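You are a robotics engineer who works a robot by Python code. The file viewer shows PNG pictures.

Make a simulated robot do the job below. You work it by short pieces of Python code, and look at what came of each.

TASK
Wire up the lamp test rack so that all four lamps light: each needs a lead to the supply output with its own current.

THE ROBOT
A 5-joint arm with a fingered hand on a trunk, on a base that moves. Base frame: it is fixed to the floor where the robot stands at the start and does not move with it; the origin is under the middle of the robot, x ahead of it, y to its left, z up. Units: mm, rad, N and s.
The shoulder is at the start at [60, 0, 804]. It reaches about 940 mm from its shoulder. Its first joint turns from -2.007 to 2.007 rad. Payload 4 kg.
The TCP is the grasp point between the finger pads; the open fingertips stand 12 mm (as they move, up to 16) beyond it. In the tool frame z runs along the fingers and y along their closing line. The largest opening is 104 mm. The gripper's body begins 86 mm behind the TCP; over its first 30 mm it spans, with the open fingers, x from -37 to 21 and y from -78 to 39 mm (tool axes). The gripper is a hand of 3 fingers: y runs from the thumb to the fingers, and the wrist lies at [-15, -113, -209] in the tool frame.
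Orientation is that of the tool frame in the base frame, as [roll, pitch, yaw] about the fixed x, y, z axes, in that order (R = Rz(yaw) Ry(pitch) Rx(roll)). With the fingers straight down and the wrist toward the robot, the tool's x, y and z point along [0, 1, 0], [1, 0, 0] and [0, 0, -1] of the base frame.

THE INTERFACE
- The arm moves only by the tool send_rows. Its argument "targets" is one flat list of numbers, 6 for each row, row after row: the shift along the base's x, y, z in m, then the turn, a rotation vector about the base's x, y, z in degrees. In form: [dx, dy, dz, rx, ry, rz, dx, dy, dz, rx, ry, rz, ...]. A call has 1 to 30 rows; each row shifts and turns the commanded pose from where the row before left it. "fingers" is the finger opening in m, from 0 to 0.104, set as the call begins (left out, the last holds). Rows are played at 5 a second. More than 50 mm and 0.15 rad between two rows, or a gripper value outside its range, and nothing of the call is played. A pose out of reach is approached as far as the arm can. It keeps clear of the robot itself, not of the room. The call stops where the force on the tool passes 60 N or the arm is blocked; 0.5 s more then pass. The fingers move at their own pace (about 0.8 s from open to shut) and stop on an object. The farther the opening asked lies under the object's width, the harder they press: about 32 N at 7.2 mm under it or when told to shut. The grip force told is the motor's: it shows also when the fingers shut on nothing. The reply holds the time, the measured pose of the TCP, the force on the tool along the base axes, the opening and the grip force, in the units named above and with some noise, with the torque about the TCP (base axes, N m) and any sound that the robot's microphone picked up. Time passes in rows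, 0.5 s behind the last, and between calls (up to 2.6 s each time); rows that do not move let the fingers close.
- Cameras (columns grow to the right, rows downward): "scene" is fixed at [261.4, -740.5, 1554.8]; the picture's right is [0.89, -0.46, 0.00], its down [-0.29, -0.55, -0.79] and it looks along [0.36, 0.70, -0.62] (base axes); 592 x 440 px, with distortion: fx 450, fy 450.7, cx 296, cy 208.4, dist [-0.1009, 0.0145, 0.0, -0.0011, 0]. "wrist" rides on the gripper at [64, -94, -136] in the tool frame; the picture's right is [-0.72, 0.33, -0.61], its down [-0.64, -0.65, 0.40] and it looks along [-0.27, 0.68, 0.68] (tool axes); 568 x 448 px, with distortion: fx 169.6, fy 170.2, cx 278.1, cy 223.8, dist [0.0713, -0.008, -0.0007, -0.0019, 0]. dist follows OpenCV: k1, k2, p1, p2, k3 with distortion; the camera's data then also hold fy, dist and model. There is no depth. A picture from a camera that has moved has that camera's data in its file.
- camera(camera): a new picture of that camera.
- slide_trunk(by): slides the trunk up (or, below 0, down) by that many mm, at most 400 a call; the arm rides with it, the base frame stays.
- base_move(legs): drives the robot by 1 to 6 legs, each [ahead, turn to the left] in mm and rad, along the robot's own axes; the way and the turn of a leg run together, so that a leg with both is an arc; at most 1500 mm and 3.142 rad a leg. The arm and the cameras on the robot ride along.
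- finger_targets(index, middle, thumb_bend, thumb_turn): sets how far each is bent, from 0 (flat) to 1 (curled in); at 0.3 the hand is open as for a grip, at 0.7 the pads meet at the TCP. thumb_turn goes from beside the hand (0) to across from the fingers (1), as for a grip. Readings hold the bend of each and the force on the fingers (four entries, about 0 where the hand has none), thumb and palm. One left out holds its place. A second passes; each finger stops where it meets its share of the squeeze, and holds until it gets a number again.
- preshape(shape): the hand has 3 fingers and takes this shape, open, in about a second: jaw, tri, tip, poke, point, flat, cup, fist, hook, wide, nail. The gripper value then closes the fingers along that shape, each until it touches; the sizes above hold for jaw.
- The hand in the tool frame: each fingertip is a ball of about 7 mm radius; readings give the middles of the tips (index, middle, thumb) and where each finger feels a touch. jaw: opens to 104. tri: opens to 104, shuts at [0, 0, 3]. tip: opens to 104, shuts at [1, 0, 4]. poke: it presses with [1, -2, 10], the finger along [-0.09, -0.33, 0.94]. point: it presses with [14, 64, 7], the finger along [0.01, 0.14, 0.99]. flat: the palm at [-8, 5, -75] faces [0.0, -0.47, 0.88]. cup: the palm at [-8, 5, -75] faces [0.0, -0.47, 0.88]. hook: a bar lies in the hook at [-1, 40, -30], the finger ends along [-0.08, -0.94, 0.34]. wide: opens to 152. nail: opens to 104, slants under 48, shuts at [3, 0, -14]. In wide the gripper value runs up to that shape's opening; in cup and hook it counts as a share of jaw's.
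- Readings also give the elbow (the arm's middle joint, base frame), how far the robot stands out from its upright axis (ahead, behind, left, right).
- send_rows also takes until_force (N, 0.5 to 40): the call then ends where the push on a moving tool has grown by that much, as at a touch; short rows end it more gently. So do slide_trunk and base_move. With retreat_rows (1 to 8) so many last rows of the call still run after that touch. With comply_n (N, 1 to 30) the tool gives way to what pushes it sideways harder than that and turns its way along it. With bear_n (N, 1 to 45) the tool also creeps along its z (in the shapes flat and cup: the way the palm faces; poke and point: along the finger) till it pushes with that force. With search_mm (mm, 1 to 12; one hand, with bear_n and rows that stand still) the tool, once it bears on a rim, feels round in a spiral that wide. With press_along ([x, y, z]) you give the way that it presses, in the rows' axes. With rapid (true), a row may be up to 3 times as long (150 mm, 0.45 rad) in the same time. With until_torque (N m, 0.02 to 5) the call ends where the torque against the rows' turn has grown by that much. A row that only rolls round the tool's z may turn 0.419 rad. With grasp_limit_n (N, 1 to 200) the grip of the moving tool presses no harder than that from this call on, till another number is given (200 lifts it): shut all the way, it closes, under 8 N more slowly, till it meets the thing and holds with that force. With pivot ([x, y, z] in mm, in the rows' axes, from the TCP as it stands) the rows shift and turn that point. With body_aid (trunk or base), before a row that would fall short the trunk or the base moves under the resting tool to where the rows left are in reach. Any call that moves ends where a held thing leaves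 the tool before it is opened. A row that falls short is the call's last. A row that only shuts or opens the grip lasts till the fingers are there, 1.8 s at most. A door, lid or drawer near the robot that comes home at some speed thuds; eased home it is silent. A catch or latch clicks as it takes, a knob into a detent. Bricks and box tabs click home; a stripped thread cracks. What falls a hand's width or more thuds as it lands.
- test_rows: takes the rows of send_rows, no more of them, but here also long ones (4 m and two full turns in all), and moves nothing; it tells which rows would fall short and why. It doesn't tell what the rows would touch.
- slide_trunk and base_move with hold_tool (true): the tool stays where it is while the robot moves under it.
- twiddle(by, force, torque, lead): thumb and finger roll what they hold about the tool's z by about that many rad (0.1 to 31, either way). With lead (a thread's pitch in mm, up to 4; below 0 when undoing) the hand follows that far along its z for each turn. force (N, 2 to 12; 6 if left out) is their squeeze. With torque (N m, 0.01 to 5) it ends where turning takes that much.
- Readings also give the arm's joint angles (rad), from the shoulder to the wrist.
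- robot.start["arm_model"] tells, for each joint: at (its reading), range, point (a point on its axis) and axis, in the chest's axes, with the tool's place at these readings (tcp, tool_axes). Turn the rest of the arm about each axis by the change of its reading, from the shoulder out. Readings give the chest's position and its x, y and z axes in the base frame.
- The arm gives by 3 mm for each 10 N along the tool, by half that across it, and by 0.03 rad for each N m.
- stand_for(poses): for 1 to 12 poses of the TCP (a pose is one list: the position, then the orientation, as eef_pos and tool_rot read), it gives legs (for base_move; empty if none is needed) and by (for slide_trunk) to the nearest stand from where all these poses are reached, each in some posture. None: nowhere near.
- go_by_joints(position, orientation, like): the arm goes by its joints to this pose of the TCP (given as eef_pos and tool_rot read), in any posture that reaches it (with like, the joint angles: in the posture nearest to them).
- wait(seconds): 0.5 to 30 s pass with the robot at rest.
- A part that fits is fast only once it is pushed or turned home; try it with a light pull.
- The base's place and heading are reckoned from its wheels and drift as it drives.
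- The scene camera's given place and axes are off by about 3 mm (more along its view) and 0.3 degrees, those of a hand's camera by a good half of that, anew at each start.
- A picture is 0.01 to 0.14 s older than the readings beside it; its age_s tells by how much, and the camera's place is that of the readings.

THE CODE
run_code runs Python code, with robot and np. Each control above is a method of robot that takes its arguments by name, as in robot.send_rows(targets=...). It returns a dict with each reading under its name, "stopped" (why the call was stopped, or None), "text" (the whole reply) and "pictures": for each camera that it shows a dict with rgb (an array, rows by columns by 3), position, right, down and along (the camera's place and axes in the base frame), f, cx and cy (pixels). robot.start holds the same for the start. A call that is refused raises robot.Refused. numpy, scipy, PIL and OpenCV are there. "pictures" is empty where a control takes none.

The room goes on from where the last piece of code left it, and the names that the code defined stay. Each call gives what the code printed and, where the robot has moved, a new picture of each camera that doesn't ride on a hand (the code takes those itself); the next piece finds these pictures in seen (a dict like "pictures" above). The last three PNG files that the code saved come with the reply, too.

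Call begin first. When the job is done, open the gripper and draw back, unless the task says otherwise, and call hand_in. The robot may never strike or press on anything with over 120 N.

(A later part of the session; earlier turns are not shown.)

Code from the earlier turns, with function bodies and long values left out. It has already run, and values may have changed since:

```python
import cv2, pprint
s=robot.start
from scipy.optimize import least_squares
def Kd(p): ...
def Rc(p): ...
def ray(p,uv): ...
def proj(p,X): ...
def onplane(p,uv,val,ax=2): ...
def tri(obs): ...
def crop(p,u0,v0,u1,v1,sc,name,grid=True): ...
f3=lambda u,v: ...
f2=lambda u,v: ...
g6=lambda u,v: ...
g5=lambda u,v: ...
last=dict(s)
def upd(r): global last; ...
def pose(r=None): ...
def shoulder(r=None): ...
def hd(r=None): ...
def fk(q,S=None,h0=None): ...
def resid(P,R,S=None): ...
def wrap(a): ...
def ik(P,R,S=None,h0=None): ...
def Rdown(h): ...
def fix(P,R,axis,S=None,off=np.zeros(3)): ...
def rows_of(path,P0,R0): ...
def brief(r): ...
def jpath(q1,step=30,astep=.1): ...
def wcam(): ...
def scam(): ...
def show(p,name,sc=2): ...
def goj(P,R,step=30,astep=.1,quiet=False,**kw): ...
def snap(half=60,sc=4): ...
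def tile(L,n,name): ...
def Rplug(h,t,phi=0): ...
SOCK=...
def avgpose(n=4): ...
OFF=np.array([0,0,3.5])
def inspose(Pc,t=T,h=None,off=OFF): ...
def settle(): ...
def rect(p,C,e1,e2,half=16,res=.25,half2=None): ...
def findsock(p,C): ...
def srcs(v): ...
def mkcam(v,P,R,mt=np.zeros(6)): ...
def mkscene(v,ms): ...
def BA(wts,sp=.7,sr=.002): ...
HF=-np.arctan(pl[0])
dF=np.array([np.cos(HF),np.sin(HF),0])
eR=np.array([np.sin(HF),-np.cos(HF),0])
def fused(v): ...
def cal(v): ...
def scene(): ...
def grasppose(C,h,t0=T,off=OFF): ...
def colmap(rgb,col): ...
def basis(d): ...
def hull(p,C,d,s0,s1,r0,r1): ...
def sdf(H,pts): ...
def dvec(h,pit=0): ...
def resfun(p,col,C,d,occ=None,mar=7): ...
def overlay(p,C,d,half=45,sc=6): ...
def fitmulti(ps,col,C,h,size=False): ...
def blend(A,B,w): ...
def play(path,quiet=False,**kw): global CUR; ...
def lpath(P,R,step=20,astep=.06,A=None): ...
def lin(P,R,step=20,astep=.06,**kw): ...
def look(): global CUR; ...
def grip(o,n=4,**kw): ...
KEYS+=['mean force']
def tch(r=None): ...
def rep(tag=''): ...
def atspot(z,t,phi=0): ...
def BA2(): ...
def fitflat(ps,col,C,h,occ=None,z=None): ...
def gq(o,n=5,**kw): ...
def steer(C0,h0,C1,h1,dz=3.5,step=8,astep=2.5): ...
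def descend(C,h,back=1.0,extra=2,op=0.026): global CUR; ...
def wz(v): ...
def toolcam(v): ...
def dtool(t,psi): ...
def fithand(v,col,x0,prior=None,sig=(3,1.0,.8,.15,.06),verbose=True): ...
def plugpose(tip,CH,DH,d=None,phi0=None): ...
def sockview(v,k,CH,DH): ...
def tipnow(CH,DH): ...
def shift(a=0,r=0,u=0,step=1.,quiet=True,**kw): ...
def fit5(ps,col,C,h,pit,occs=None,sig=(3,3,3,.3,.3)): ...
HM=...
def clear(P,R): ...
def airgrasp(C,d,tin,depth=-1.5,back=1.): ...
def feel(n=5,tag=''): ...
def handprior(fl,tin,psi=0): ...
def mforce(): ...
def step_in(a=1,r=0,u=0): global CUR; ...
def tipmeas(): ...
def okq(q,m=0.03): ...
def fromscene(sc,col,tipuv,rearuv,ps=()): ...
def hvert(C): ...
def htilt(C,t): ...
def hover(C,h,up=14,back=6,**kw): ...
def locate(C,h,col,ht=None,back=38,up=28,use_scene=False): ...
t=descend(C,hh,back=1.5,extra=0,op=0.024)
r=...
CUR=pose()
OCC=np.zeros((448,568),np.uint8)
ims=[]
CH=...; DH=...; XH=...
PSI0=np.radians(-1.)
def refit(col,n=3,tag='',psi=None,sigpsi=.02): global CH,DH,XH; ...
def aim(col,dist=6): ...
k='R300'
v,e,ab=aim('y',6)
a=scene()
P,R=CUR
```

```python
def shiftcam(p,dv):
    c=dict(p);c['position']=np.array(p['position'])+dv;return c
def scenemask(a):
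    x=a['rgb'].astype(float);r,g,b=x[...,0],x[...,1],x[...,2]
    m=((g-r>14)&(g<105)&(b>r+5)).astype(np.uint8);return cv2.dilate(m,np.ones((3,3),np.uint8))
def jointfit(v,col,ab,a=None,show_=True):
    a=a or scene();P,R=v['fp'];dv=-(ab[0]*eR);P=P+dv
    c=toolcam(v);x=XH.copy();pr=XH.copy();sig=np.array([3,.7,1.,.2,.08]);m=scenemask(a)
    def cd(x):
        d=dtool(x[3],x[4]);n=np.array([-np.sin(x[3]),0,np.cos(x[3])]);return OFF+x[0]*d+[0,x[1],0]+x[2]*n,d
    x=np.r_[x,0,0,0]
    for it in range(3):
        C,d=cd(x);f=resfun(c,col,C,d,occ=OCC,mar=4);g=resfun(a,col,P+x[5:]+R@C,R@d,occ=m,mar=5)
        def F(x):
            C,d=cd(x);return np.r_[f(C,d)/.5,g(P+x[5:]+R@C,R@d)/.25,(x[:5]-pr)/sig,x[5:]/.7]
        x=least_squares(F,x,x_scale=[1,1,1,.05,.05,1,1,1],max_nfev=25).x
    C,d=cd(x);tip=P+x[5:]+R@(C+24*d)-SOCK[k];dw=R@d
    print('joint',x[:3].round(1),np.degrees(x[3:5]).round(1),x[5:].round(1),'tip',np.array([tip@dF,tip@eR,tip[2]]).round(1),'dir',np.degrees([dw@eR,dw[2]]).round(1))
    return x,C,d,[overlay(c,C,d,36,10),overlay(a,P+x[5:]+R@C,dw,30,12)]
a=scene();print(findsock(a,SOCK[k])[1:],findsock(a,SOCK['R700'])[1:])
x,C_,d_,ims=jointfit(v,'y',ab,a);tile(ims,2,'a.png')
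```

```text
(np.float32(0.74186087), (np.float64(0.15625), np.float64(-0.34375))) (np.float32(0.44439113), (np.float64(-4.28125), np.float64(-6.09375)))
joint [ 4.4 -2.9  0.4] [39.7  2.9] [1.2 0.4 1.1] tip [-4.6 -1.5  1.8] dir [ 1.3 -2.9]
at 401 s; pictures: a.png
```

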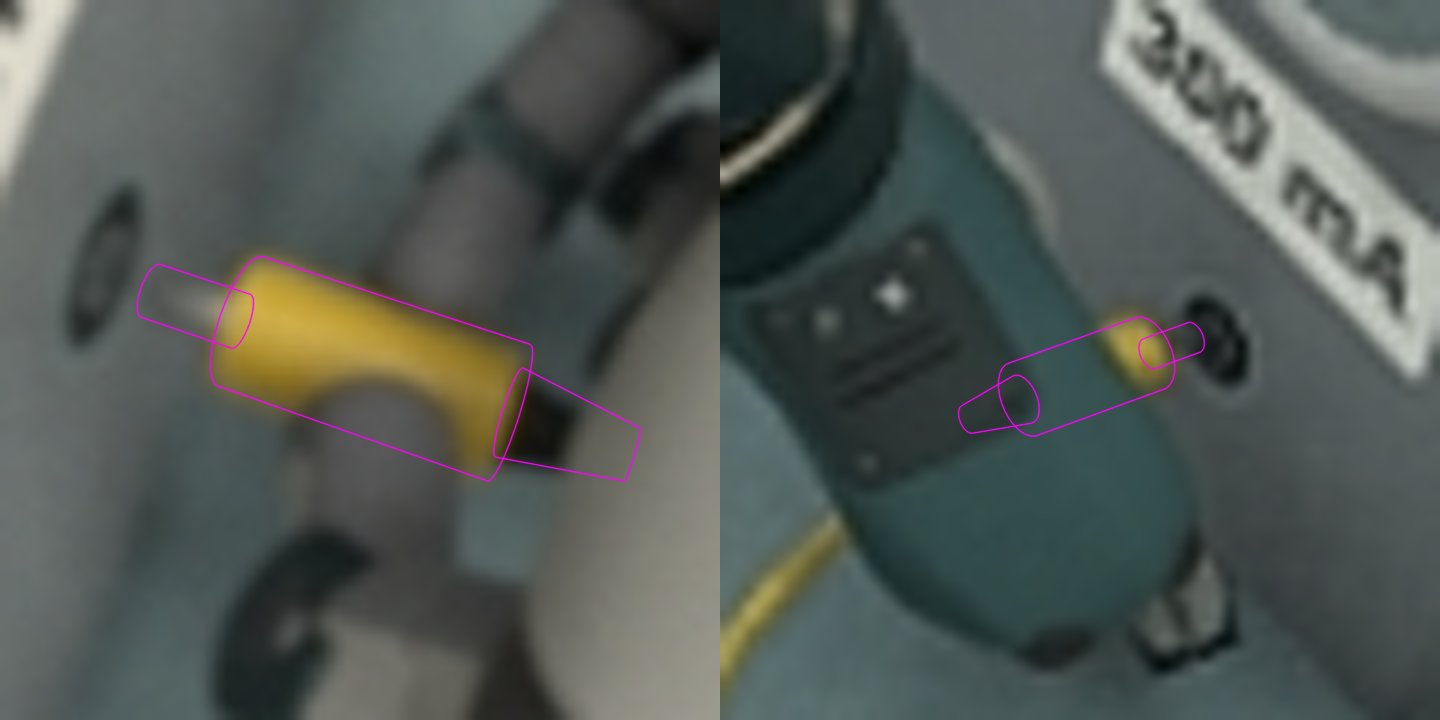

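```python
step_in(a=1,r=1.3,u=-2.3)
def mforce(sec=.8):
    r=upd(robot.wait(seconds=sec));F=np.array(r['contact_force']);return np.array([F@dF,F@eR,F[2]])
def tstr():
    t=last.get('touch');return None if not t else [None if x is None else x for x in t]
ims=[]
for i in range(11):
    q=step_in();F=mforce();print(tipnow(CH,DH).round(1),tipmeas().round(1),F.round(1),tstr(),last['finger_force'])
    if i%2==0: ims.append(wz(cal(wcam())))
    if np.linalg.norm(F)>4 or q['stopped']: break
ims.append(wz(cal(wcam())));tile(ims,4,'a.png')
```

```text
[-3.6  1.4 -1.6] [-3.5  0.3 -2.1] [-0.6 -0.6  0.1] [[3.3, 5.1, -10.8], None, [4.2, -7.7, -11.7]] 11.9
[-2.6  1.4 -1.6] [-1.8 -0.2  0.4] [ 0.3 -0.   1.1] [[3.8, 5.2, -11.2], None, [3.5, -8.3, -12.5]] 12.2
[-1.6  1.4 -1.6] [-2.   1.1  1.8] [ 0.3 -0.1 -0.3] [[4.0, 4.5, -10.6], None, [4.1, -8.7, -11.2]] 11.6
[-0.6  1.4 -1.6] [-2.1  1.1  1.7] [ 0.1 -0.2 -0.8] [[3.8, 5.0, -11.5], None, [3.4, -7.4, -11.4]] 12.0
[ 0.4  1.4 -1.6] [ 0.2 -1.1 -0.9] [-1.7  0.9  0.4] [[3.6, 5.3, -10.9], None, [4.1, -7.6, -11.8]] 11.9
[ 1.4  1.4 -1.6] [ 2.2  1.1 -0.8] [-1.1 -0.2 -0.4] [[3.7, 4.9, -11.6], None, [3.9, -8.1, -11.6]] 12.0
[ 2.4  1.4 -1.6] [1.8 0.4 0.1] [-1.8  0.8 -0.7] [[5.5, 4.6, -9.5], None, [3.7, -7.6, -11.8]] 12.3
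[ 3.4  1.4 -1.6] [1.8 0.3 0.1] [-1.4  1.4 -1.5] [[5.0, 4.9, -10.0], None, [4.2, -7.6, -11.9]] 12.5
[ 4.4  1.4 -1.6] [ 3.3  0.8 -0.7] [-3.1  1.8 -1.2] [[5.5, 4.7, -9.2], None, [3.2, -7.7, -12.1]] 11.8
[ 5.4  1.4 -1.6] [ 3.6  0.7 -1. ] [-4.4  1.5 -1. ] [[4.6, 4.9, -9.2], None, [3.4, -7.3, -12.7]] 12.0
at 414 s; pictures: scene
```

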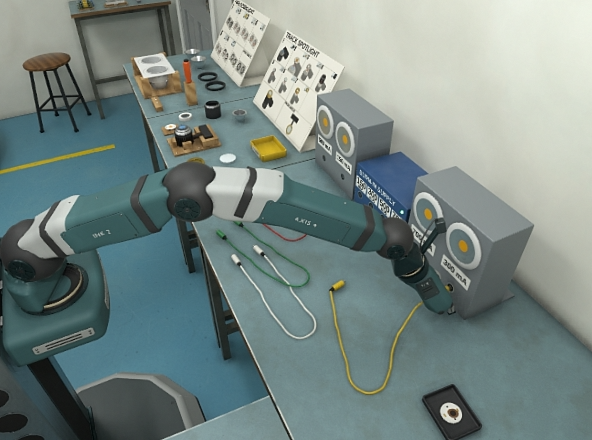

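```python
tile(ims,3,'a.png')
v=look();a=scene();P,R=CUR
tile([crop(v,240,220,310,290,12,None),cv2.resize(crop(a,430,268,470,308,21,None),(840,840))],2,'b.png')
print(mforce(1.5),last['torque'])
```

```text
[-4.569  0.882 -1.3  ] [0.01, 0.0, -0.05]
at 416 s; pictures: scene, a.png, b.png
```

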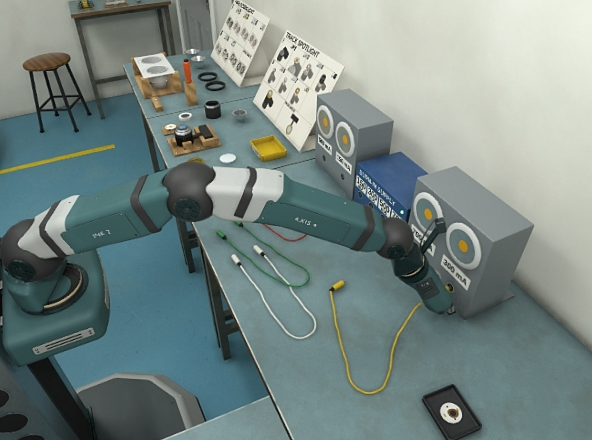

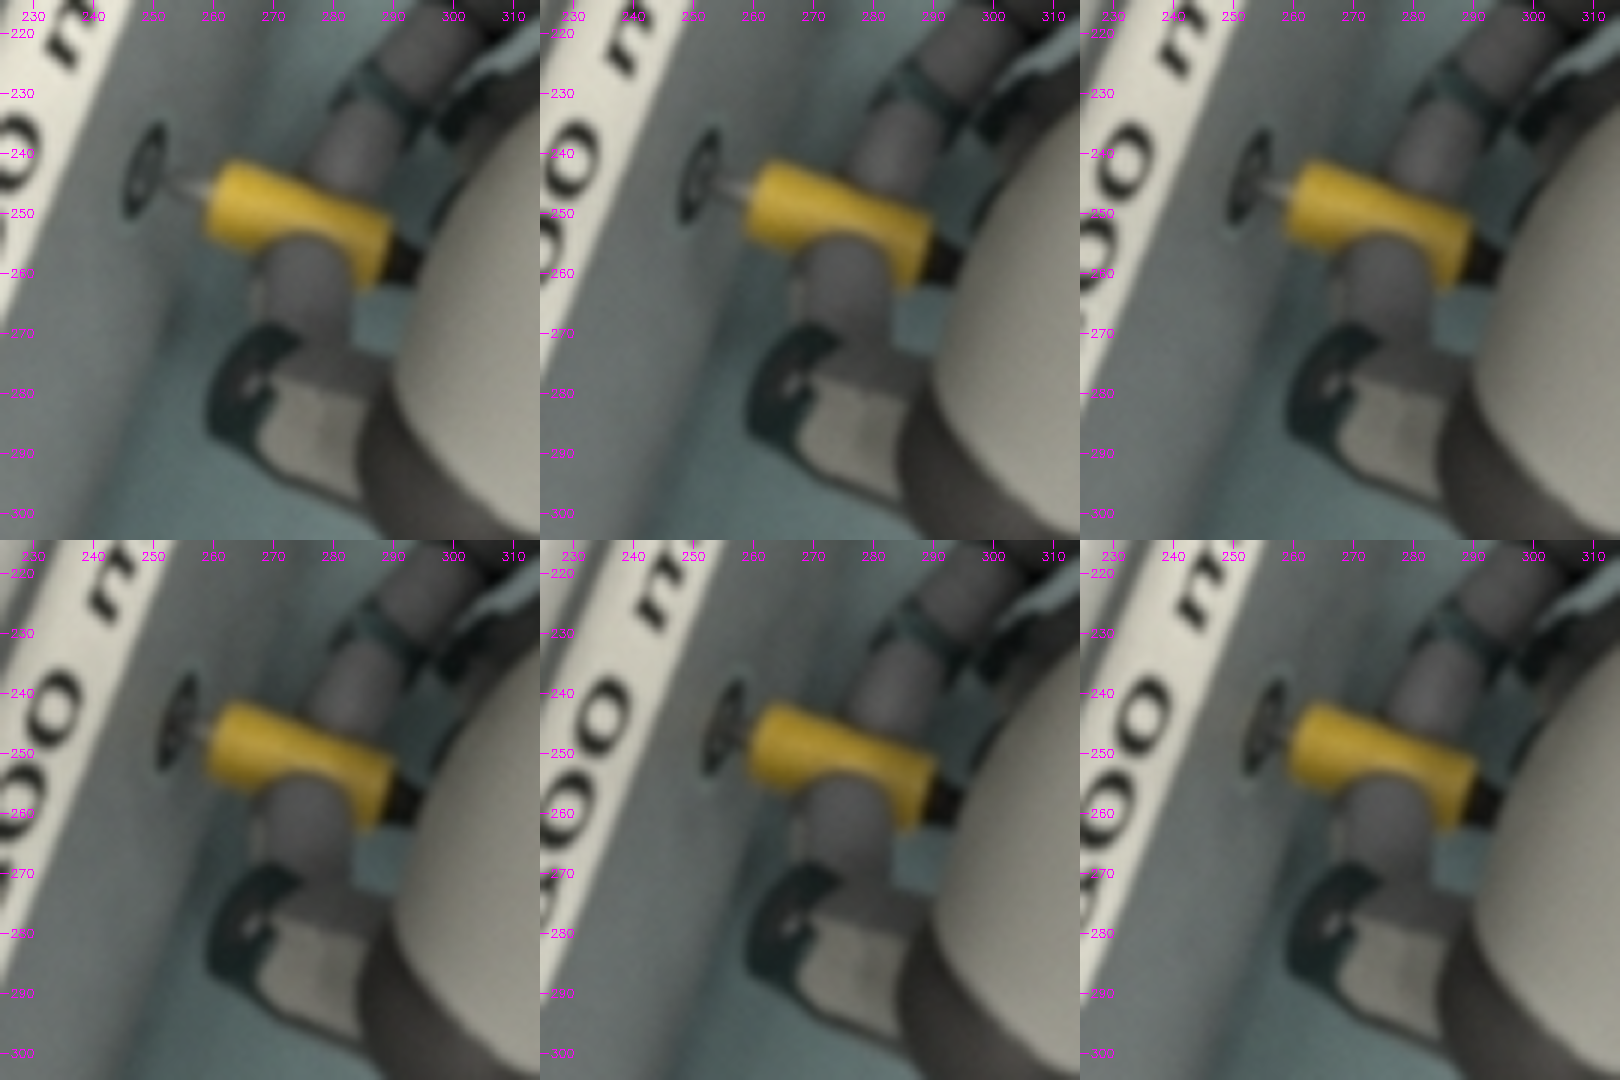

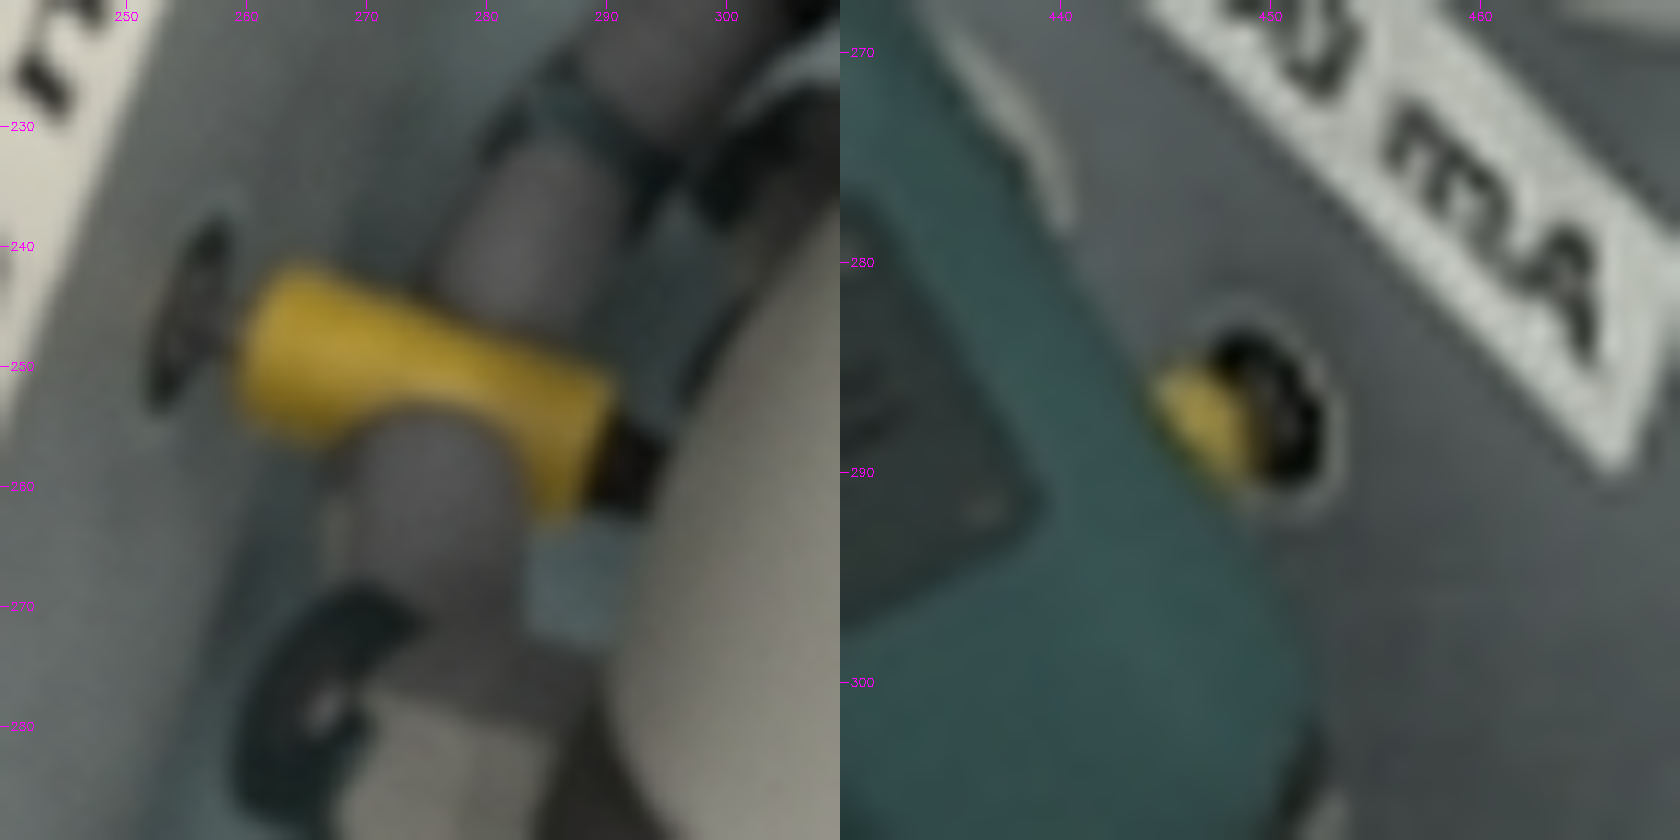

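```python
ims=[]
F=np.array([-4.5,1.2,-1.2])
for i in range(12):
    lat=np.clip(F[1:]*.35,-.5,.5)
    q=step_in(a=.8,r=lat[0],u=lat[1]);F=mforce();print(tipnow(CH,DH).round(1),tipmeas().round(1),F.round(1),tstr(),last['finger_force'])
    if i%2==1: ims.append(wz(cal(wcam())))
    if np.linalg.norm(F)>11 or q['stopped']: break
ims.append(wz(cal(wcam())));tile(ims[-6:],3,'a.png')
```

```text
[ 5.3  1.8 -1.6] [ 4.3  1.6 -1.2] [-5.1  1.2 -1.7] [[5.1, 5.1, -10.2], None, [3.4, -8.5, -11.9]] 12.0
[ 6.1  2.3 -2.1] [ 4.3  1.6 -1.2] [-5.3  1.1 -1.9] [[5.0, 5.6, -10.0], None, [3.0, -7.8, -12.6]] 11.9
[ 6.9  2.6 -2.6] [ 5.4  2.  -0.8] [-7.9  0.6 -0.5] [[4.1, 4.4, -9.6], None, [4.4, -7.7, -11.1]] 12.0
[ 7.7  2.9 -2.7] [ 5.7  2.  -1.1] [-7.8  0.3  0.6] [[4.2, 4.9, -9.3], None, [4.5, -8.7, -10.6]] 12.1
[ 8.5  3.  -2.5] [ 7.4  2.  -2.8] [-9.4 -0.4  0.2] [[3.8, 4.8, -11.3], None, [4.1, -7.7, -11.1]] 11.6
[ 9.3  2.8 -2.5] [ 7.8  1.9 -2.8] [-11.3   1.4   0.3] [[3.8, 5.2, -10.4], None, [4.8, -7.8, -11.6]] 12.2
at 423 s; pictures: scene, a.png
```

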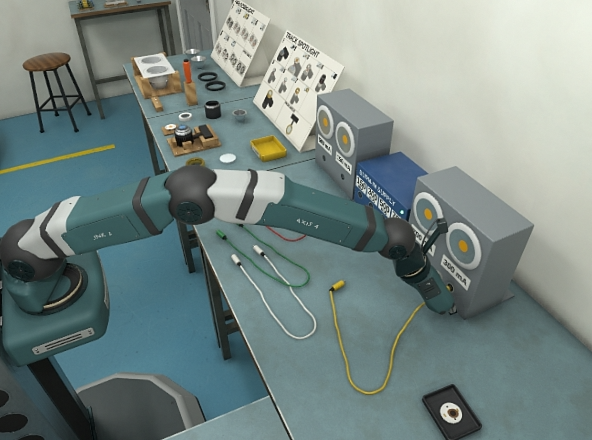

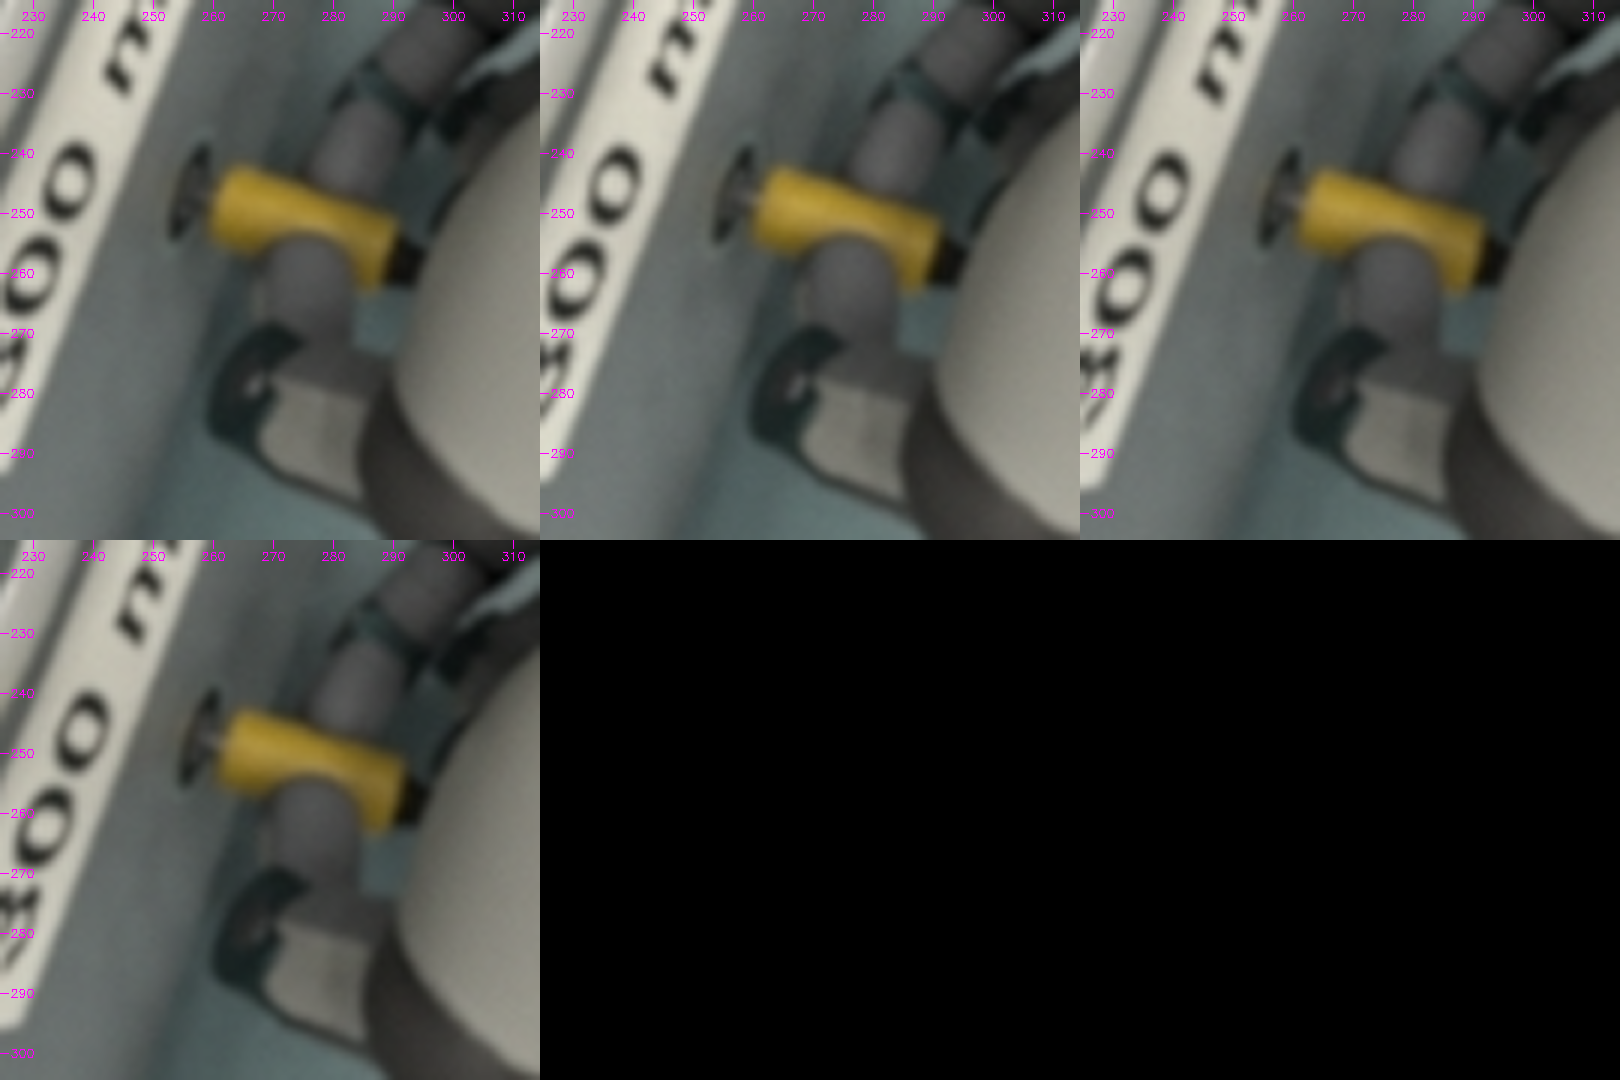

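```python
ims=[]
for i in range(10):
    lat=np.clip(F[1:]*.3,-.4,.4)
    q=step_in(a=.8,r=lat[0],u=lat[1]);F=mforce();print(tipnow(CH,DH).round(1),tipmeas().round(1),F.round(1),tstr(),last['finger_force'])
    ims.append(wz(cal(wcam())))
    if np.linalg.norm(F)>20 or q['stopped']: break
tile(ims[-6:],3,'a.png');print([k_ for k_ in q if k_ not in s])
```

```text
[10.1  3.2 -2.4] [ 7.2  2.  -2.1] [-9.7 -0.2  0.2] [[4.2, 4.3, -9.9], None, [4.2, -8.3, -10.5]] 12.2
[10.9  3.2 -2.3] [ 9.3 -0.2 -0.3] [-10.3  -1.2   0.5] [[3.3, 3.8, -11.0], None, [3.5, -7.8, -10.1]] 12.1
[11.7  2.8 -2.2] [ 9.   0.9 -0.6] [-10.1  -2.3   1.1] [[2.6, 4.0, -11.3], None, [3.8, -8.1, -10.2]] 11.5
[12.5  2.4 -1.8] [ 9.9  2.  -1.3] [-11.1  -0.3   0.7] [[3.4, 4.0, -10.3], None, [4.1, -8.6, -10.6]] 11.6
[13.3  2.3 -1.6] [11.3  0.9  0.1] [-9.5  0.3  0.7] [[2.9, 3.7, -9.6], None, [3.5, -8.1, -11.6]] 11.9
[14.1  2.4 -1.4] [12.8  1.  -0.6] [-8.2 -0.8 -0.4] [[3.6, 5.0, -9.8], None, [2.1, -7.5, -11.3]] 12.3
[14.9  2.2 -1.5] [12.8  1.  -0.6] [-9.3  0.8 -0.5] [[2.8, 4.5, -8.1], None, [3.1, -7.5, -11.5]] 12.2
[15.7  2.4 -1.7] [14.1  0.7 -0.5] [-10.6   1.   -0.2] [[2.3, 5.5, -9.7], None, [2.8, -8.1, -11.5]] 11.8
[16.5  2.7 -1.7] [14.3  0.8 -0.6] [-10.9  -0.7   1.4] [[2.9, 3.9, -10.5], None, [3.0, -8.4, -10.7]] 12.0
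[17.3  2.5 -1.3] [14.9  2.  -0.3] [-10.   -0.1  -1. ] [[2.2, 3.7, -10.1], None, [2.9, -7.5, -11.3]] 12.3
['touch', "joints allow a turn about the tool's z of"]
at 436 s; pictures: scene, a.png
```

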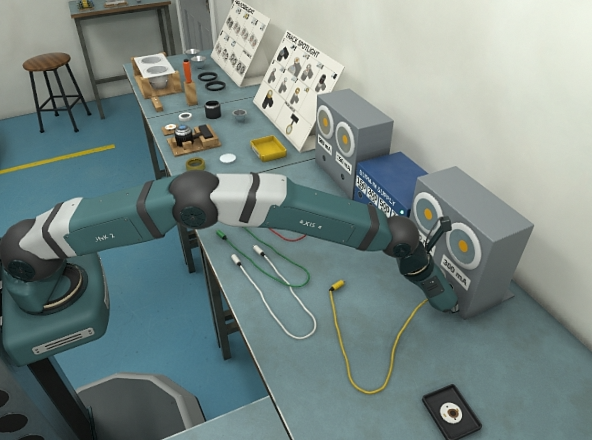

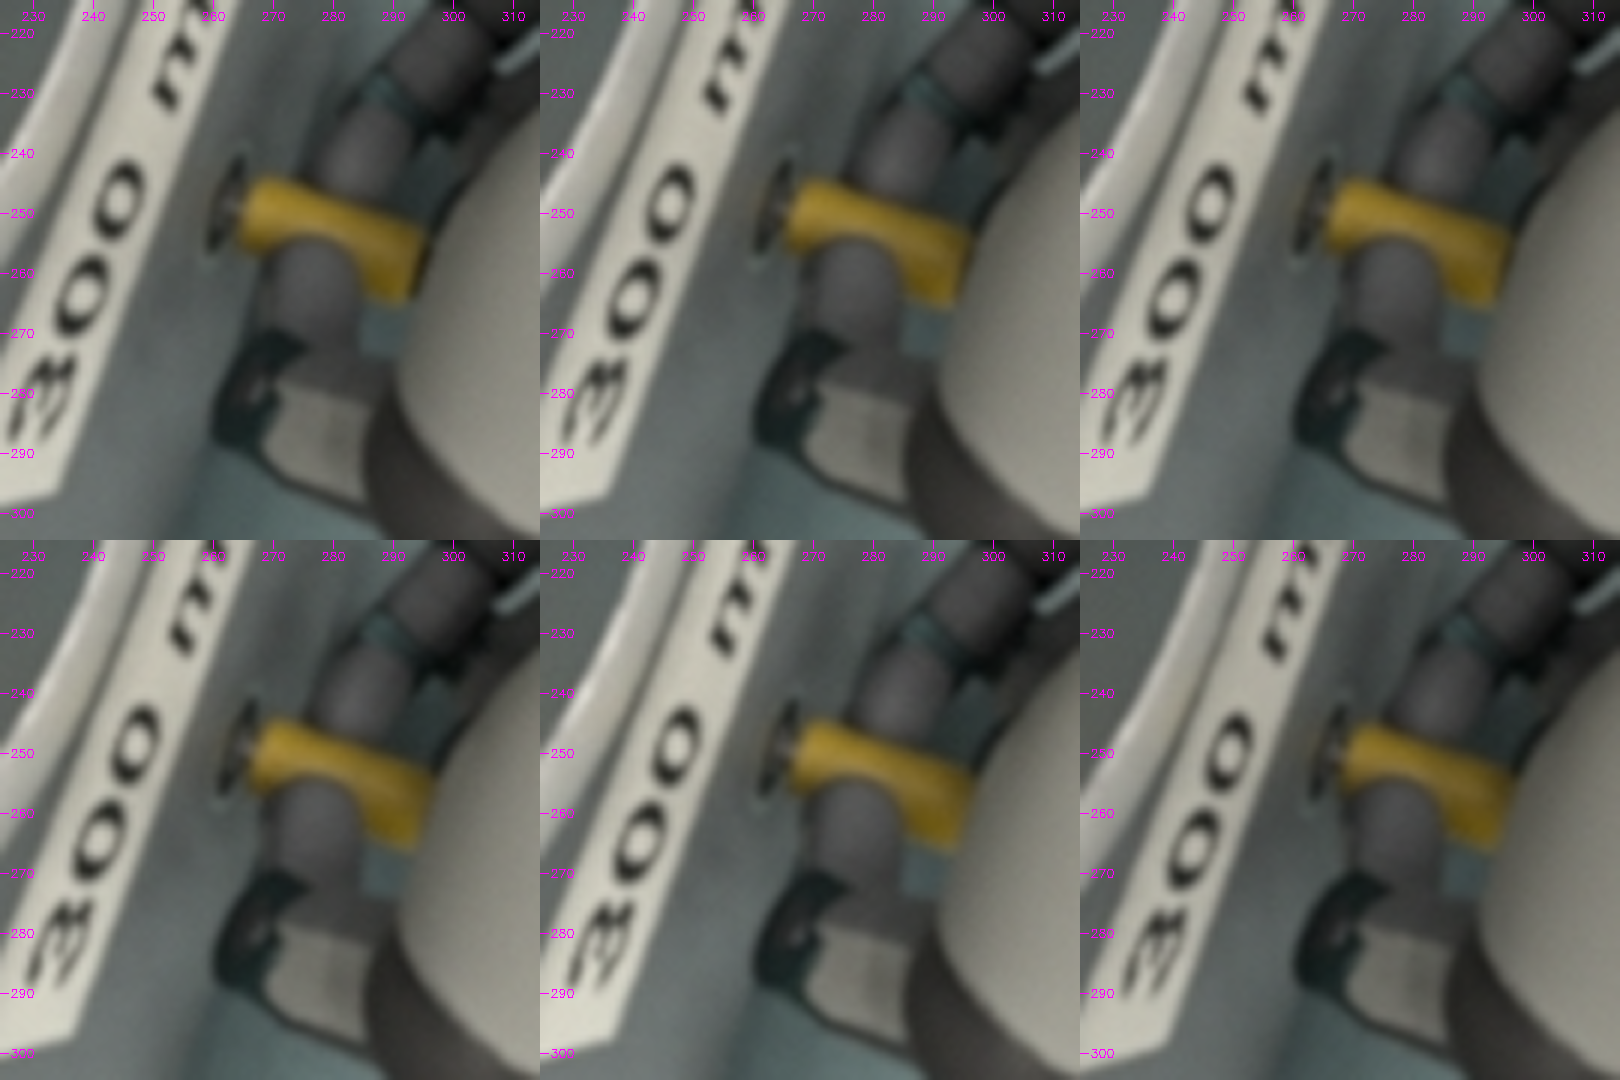

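```python
step_in(a=-2);print(mforce())
gq(0.026,6);print(mforce())
CUR=pose();shift(a=-10,step=3);v=look();ims=[crop(v,235,215,315,295,10,None)]
Pg,Rg=CUR
lin(*fix(Pg-40*Rg[:,2]-25*dF,Rg,dF)[:2],step=8,quiet=True);v2=look();a=scene()
ims+= [crop(v2,195,220,275,300,10,None),crop(a,425,270,465,310,20,None)]
x=fit5([v,v2,a],'y',SOCK[k]-17*dF,HF,0);d=dvec(x[3],x[4]);e=x[:3]+14*d-SOCK[k];print('front',e@dF,e@eR,e[2],np.degrees(x[3:]-[HF,0]))
ims.append(overlay(v2,x[:3],d,40,10));tile(ims,2,'a.png')
```

```text
[-7.21  -0.115  1.2  ]
[-2.946  1.418  1.6  ]
front -3.737232279985548 0.576537798759114 1.0366452706559812 [-1.429 -1.997]
at 445 s; pictures: scene, a.png
```

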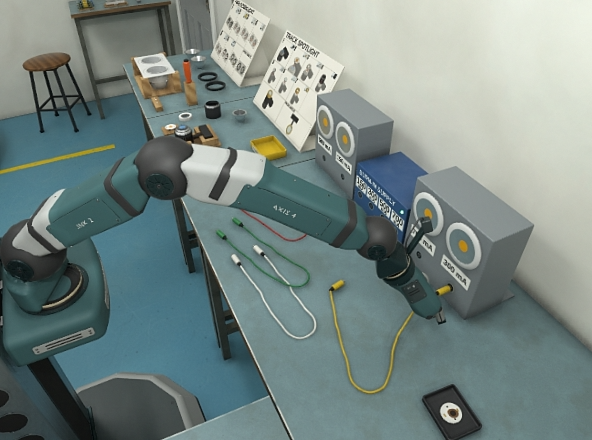

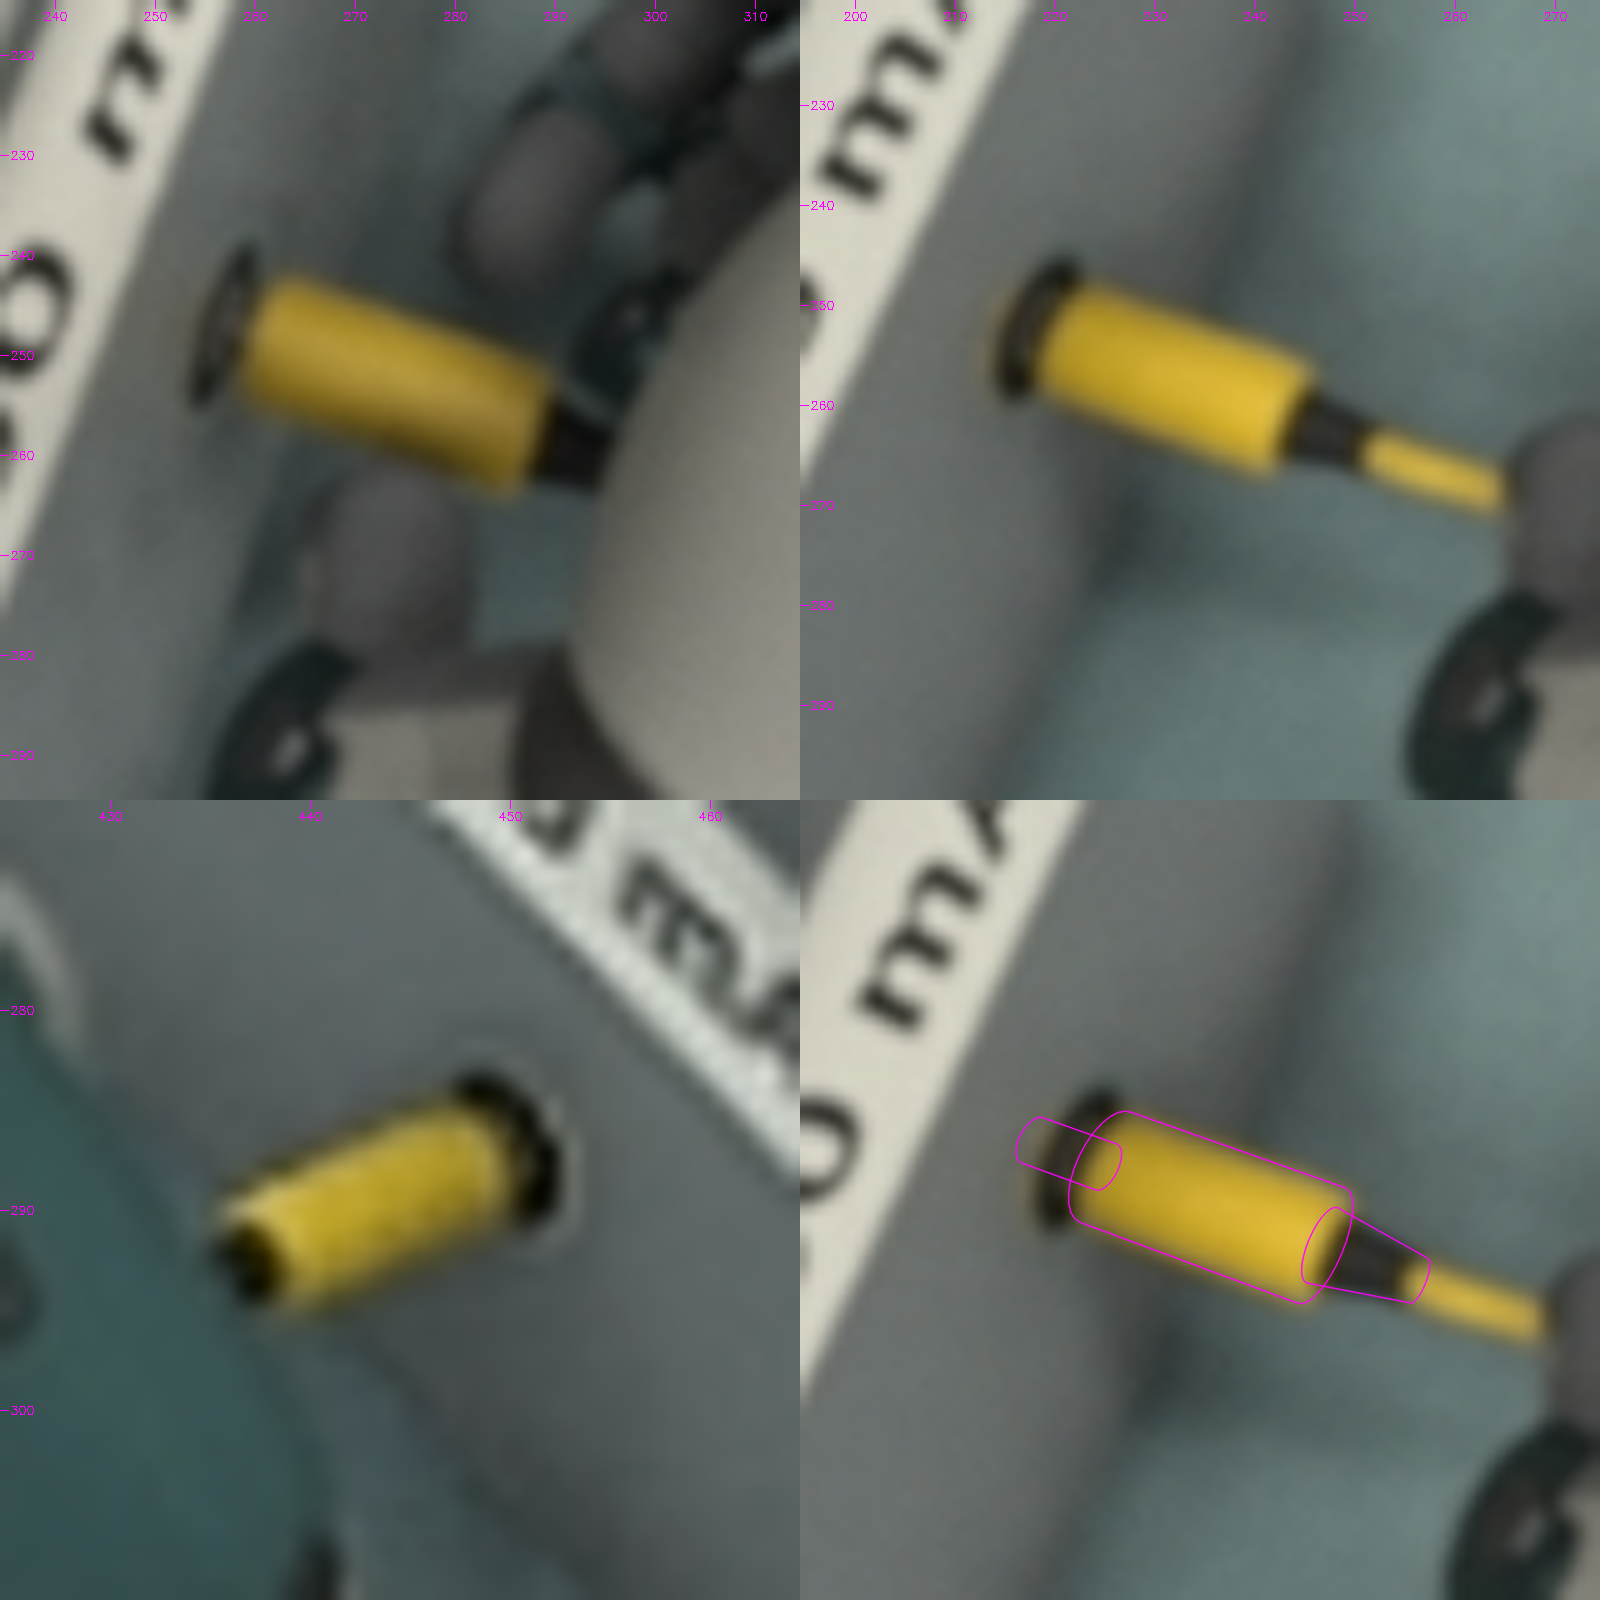

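```python
Cp=x[:3].copy()
r=upd(robot.finger_targets(middle=1.0));print(r['fingertips'],r['bend'])
tin=np.radians(40);P,R,CH,DH=airgrasp(Cp,dF,tin,depth=0.5,back=3.5);XH=np.array([3.5,0,.5,tin,0])
lin(*fix(P-22*R[:,2],R,dF)[:2],step=8,quiet=True);look()
lin(P,R,step=3,until_force=3);v=look();ims=[overlay(v,Cp,dF,45,6)];print(mforce(),tstr())
gq(0.0,9,grasp_limit_n=8);fl=feel(3,'8');print(mforce());ims.append(wz(look()))
tile(ims,2,'a.png')
```

```text
[[2.0, 20.2, -13.2], [-10.0, -7.2, -56.8], [1.8, -20.8, -15.4]] [0.71, 1.0, 0.5, 1.0]
t 450.6 P [827.6, -321.1, 836.3] rot [-2.517, -0.602, -0.424] F [0.1, 0.1, 0.6] T [-0.02, 0.0, 0.02] open 25.9 ff 0.0 stop None
   err [-0.329  2.064 -0.046] [-0.164 -0.225  0.054]
[-0.224 -0.592  0.9  ] None
8 touch [  2.7   8.2 -10.8] [  2.1  -5.1 -14.5] tips [  3.3  12.6 -13.8] [  3.5 -11.  -17. ] f [3.3 0.  2.1] F [-0.3 -1.3  0. ] open 10.8
[-0.033  1.703 -0.2  ]
at 459 s; pictures: scene, a.png
```

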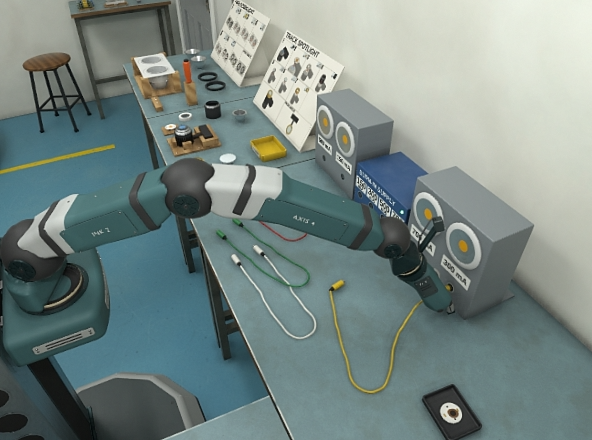

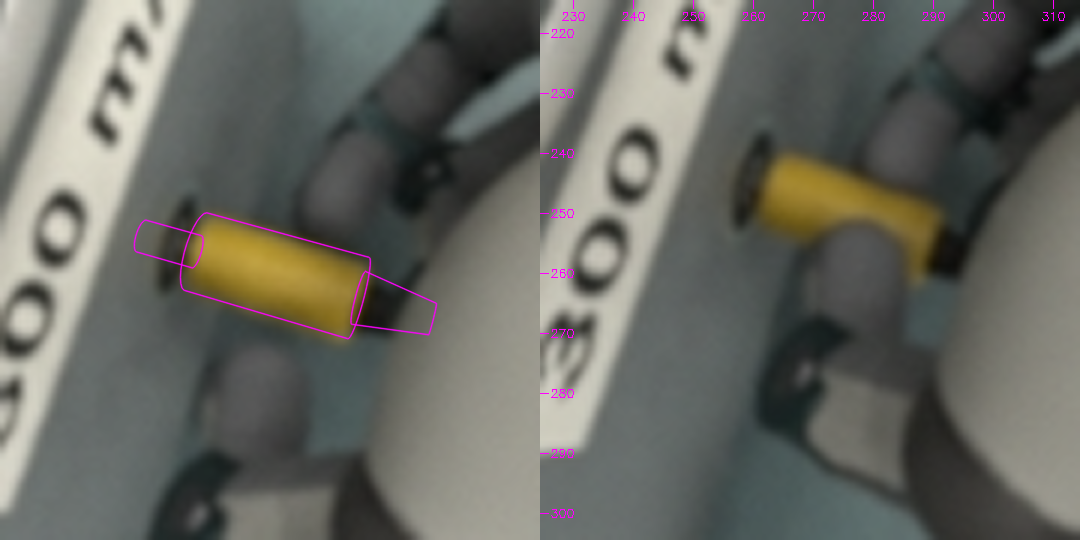

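```python
def toolstep(dy=0,dn=0,da=0):
    P,R=CUR;n=np.array([-DH[2],0,DH[0]]);dv=R@(dy*np.array([0,1.,0])+dn*n)+da*dF
    return step_in(dv@dF,dv@eR,dv[2])
gq(0.02,5);toolstep(dy=2.2,dn=2.5);print(mforce(),tstr())
gq(0.0,8,grasp_limit_n=8);fl=feel(3,'8');print(mforce());ims=[wz(look())]
gq(0.0,5,grasp_limit_n=20);fl=feel(3,'20');print(mforce(),tipmeas());ims.append(wz(look()))
tile(ims,2,'a.png')
```

```text
[0.283 2.09  1.6  ] [None, [-12.7, 0.5, -24.5], None]
8 touch [  4.1   6.  -12.2] [  1.1  -6.8 -13.4] tips [  3.4  10.  -14.3] [  3.  -12.7 -16. ] f [7.5 0.  5.3] F [-0.9 -2.3  0.7] open 7.8
[-0.82   2.034  0.5  ]
20 touch [  5.2   6.  -10.2] [  3.1  -6.9 -12.2] tips [  3.5  10.  -13.1] [  3.  -11.8 -16.2] f [18.   0.  15.7] F [-1.3 -2.1  0.5] open 6.7
[-1.172  3.249  0.   ] [ 5.721 -0.02  -1.426]
at 472 s; pictures: scene, a.png
```

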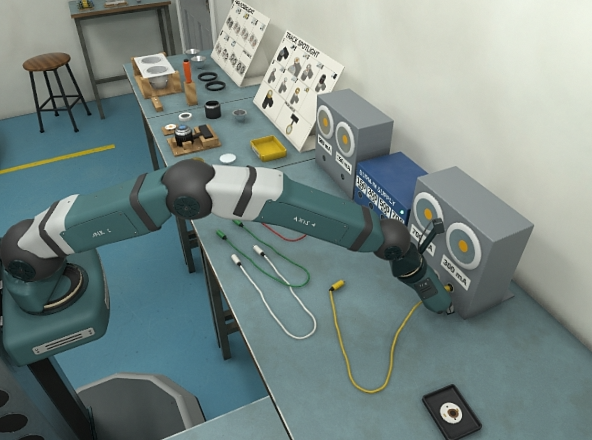

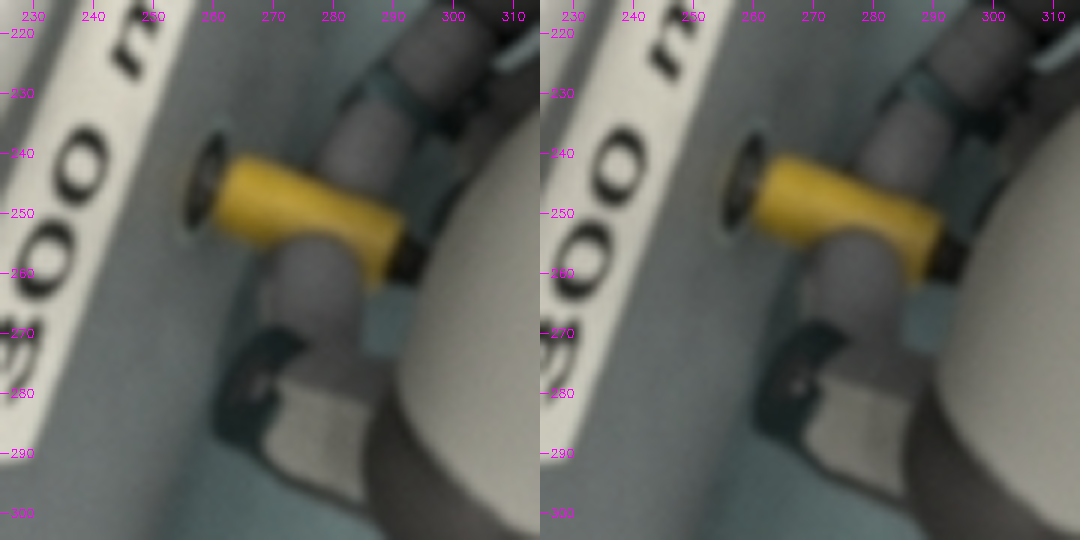

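```python
gq(0.0,4,grasp_limit_n=26);F=mforce();ims=[]
for i in range(14):
    lat=np.clip(F[1:]*.3,-.5,.5)
    q=step_in(a=.8,r=lat[0],u=lat[1]);F=mforce();print(tipnow(CH,DH).round(1),tipmeas().round(1),F.round(1),tstr(),last['finger forces'][0],[l for l in (q['text']+'\n'+last['text']).split('\n') if not any(l.startswith(k_) for k_ in KEYS+['touch'])])
    if i%2: ims.append(wz(cal(wcam())))
    if np.linalg.norm(F)>22 or q['stopped']: break
ims.append(wz(cal(wcam())));tile(ims[-6:],3,'a.png')
```

```text
[ 6.6  1.  -1.6] [ 5.8  0.2 -1.7] [-3.2  2.3  0.6] [[5.0, 6.3, -8.9], None, [4.1, -6.9, -10.8]] 23.5 []
[ 7.4  1.5 -1.4] [ 6.   0.5 -1.9] [-6.2 -1.1  0.2] [[5.4, 6.3, -10.2], None, [3.4, -6.5, -10.8]] 23.5 []
[ 8.2  1.2 -1.3] [ 6.   0.5 -1.8] [-7.8 -0.2  0.1] [[4.9, 6.3, -10.6], None, [4.3, -6.6, -10.4]] 24.0 []
[ 9.   1.2 -1.3] [ 6.5  1.  -2.3] [-10.    0.7  -1.2] [[4.4, 6.2, -10.3], None, [4.0, -7.0, -11.2]] 24.3 []
[ 9.8  1.4 -1.7] [ 6.6  1.3 -2.4] [-10.1  -1.6  -0.5] [[4.3, 5.0, -9.6], None, [3.8, -7.1, -10.5]] 23.7 []
[10.6  0.9 -1.8] [ 7.5  0.4 -1.6] [-12.1   0.5   0. ] [[4.2, 6.1, -10.0], None, [3.2, -7.4, -11.1]] 24.7 []
[11.4  1.  -1.8] [ 7.6  0.5 -1.5] [-14.9  -0.7  -1. ] [[4.1, 5.5, -9.9], None, [2.8, -6.7, -11.5]] 24.8 []
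[12.2  0.8 -2.1] [ 7.8  0.3 -1.9] [-15.    1.2   0.2] [[4.2, 5.2, -9.8], None, [3.8, -7.0, -12.7]] 25.3 []
[13.   1.2 -2.1] [ 8.5 -0.2 -2.8] [-15.6   0.7  -0.8] [[3.6, 5.5, -10.0], None, [2.5, -7.6, -12.0]] 26.0 []
[13.8  1.4 -2.3] [ 8.5 -0.1 -2.8] [-14.8  -0.1  -0.7] [[3.4, 5.4, -10.4], None, [3.3, -7.8, -12.6]] 26.1 []
[14.6  1.4 -2.5] [ 9.8  1.4 -1.2] [-17.3  -0.3   0. ] [[2.9, 5.6, -9.6], None, [3.7, -6.7, -11.3]] 25.9 []
[15.4  1.3 -2.5] [10.   1.3 -1.3] [-18.7  -0.2  -0.1] [[2.7, 5.9, -10.5], None, [2.4, -6.8, -12.1]] 26.1 []
[16.2  1.2 -2.5] [10.   1.7 -2.3] [-19.8  -1.2  -0.1] [[2.8, 4.3, -10.7], None, [2.2, -6.8, -12.4]] 25.1 []
[17.   0.9 -2.6] [10.   1.4 -2.2] [-19.4   0.2  -0.1] [[2.5, 5.9, -10.0], None, [1.5, -6.6, -11.7]] 26.4 []
at 491 s; pictures: scene, a.png
```

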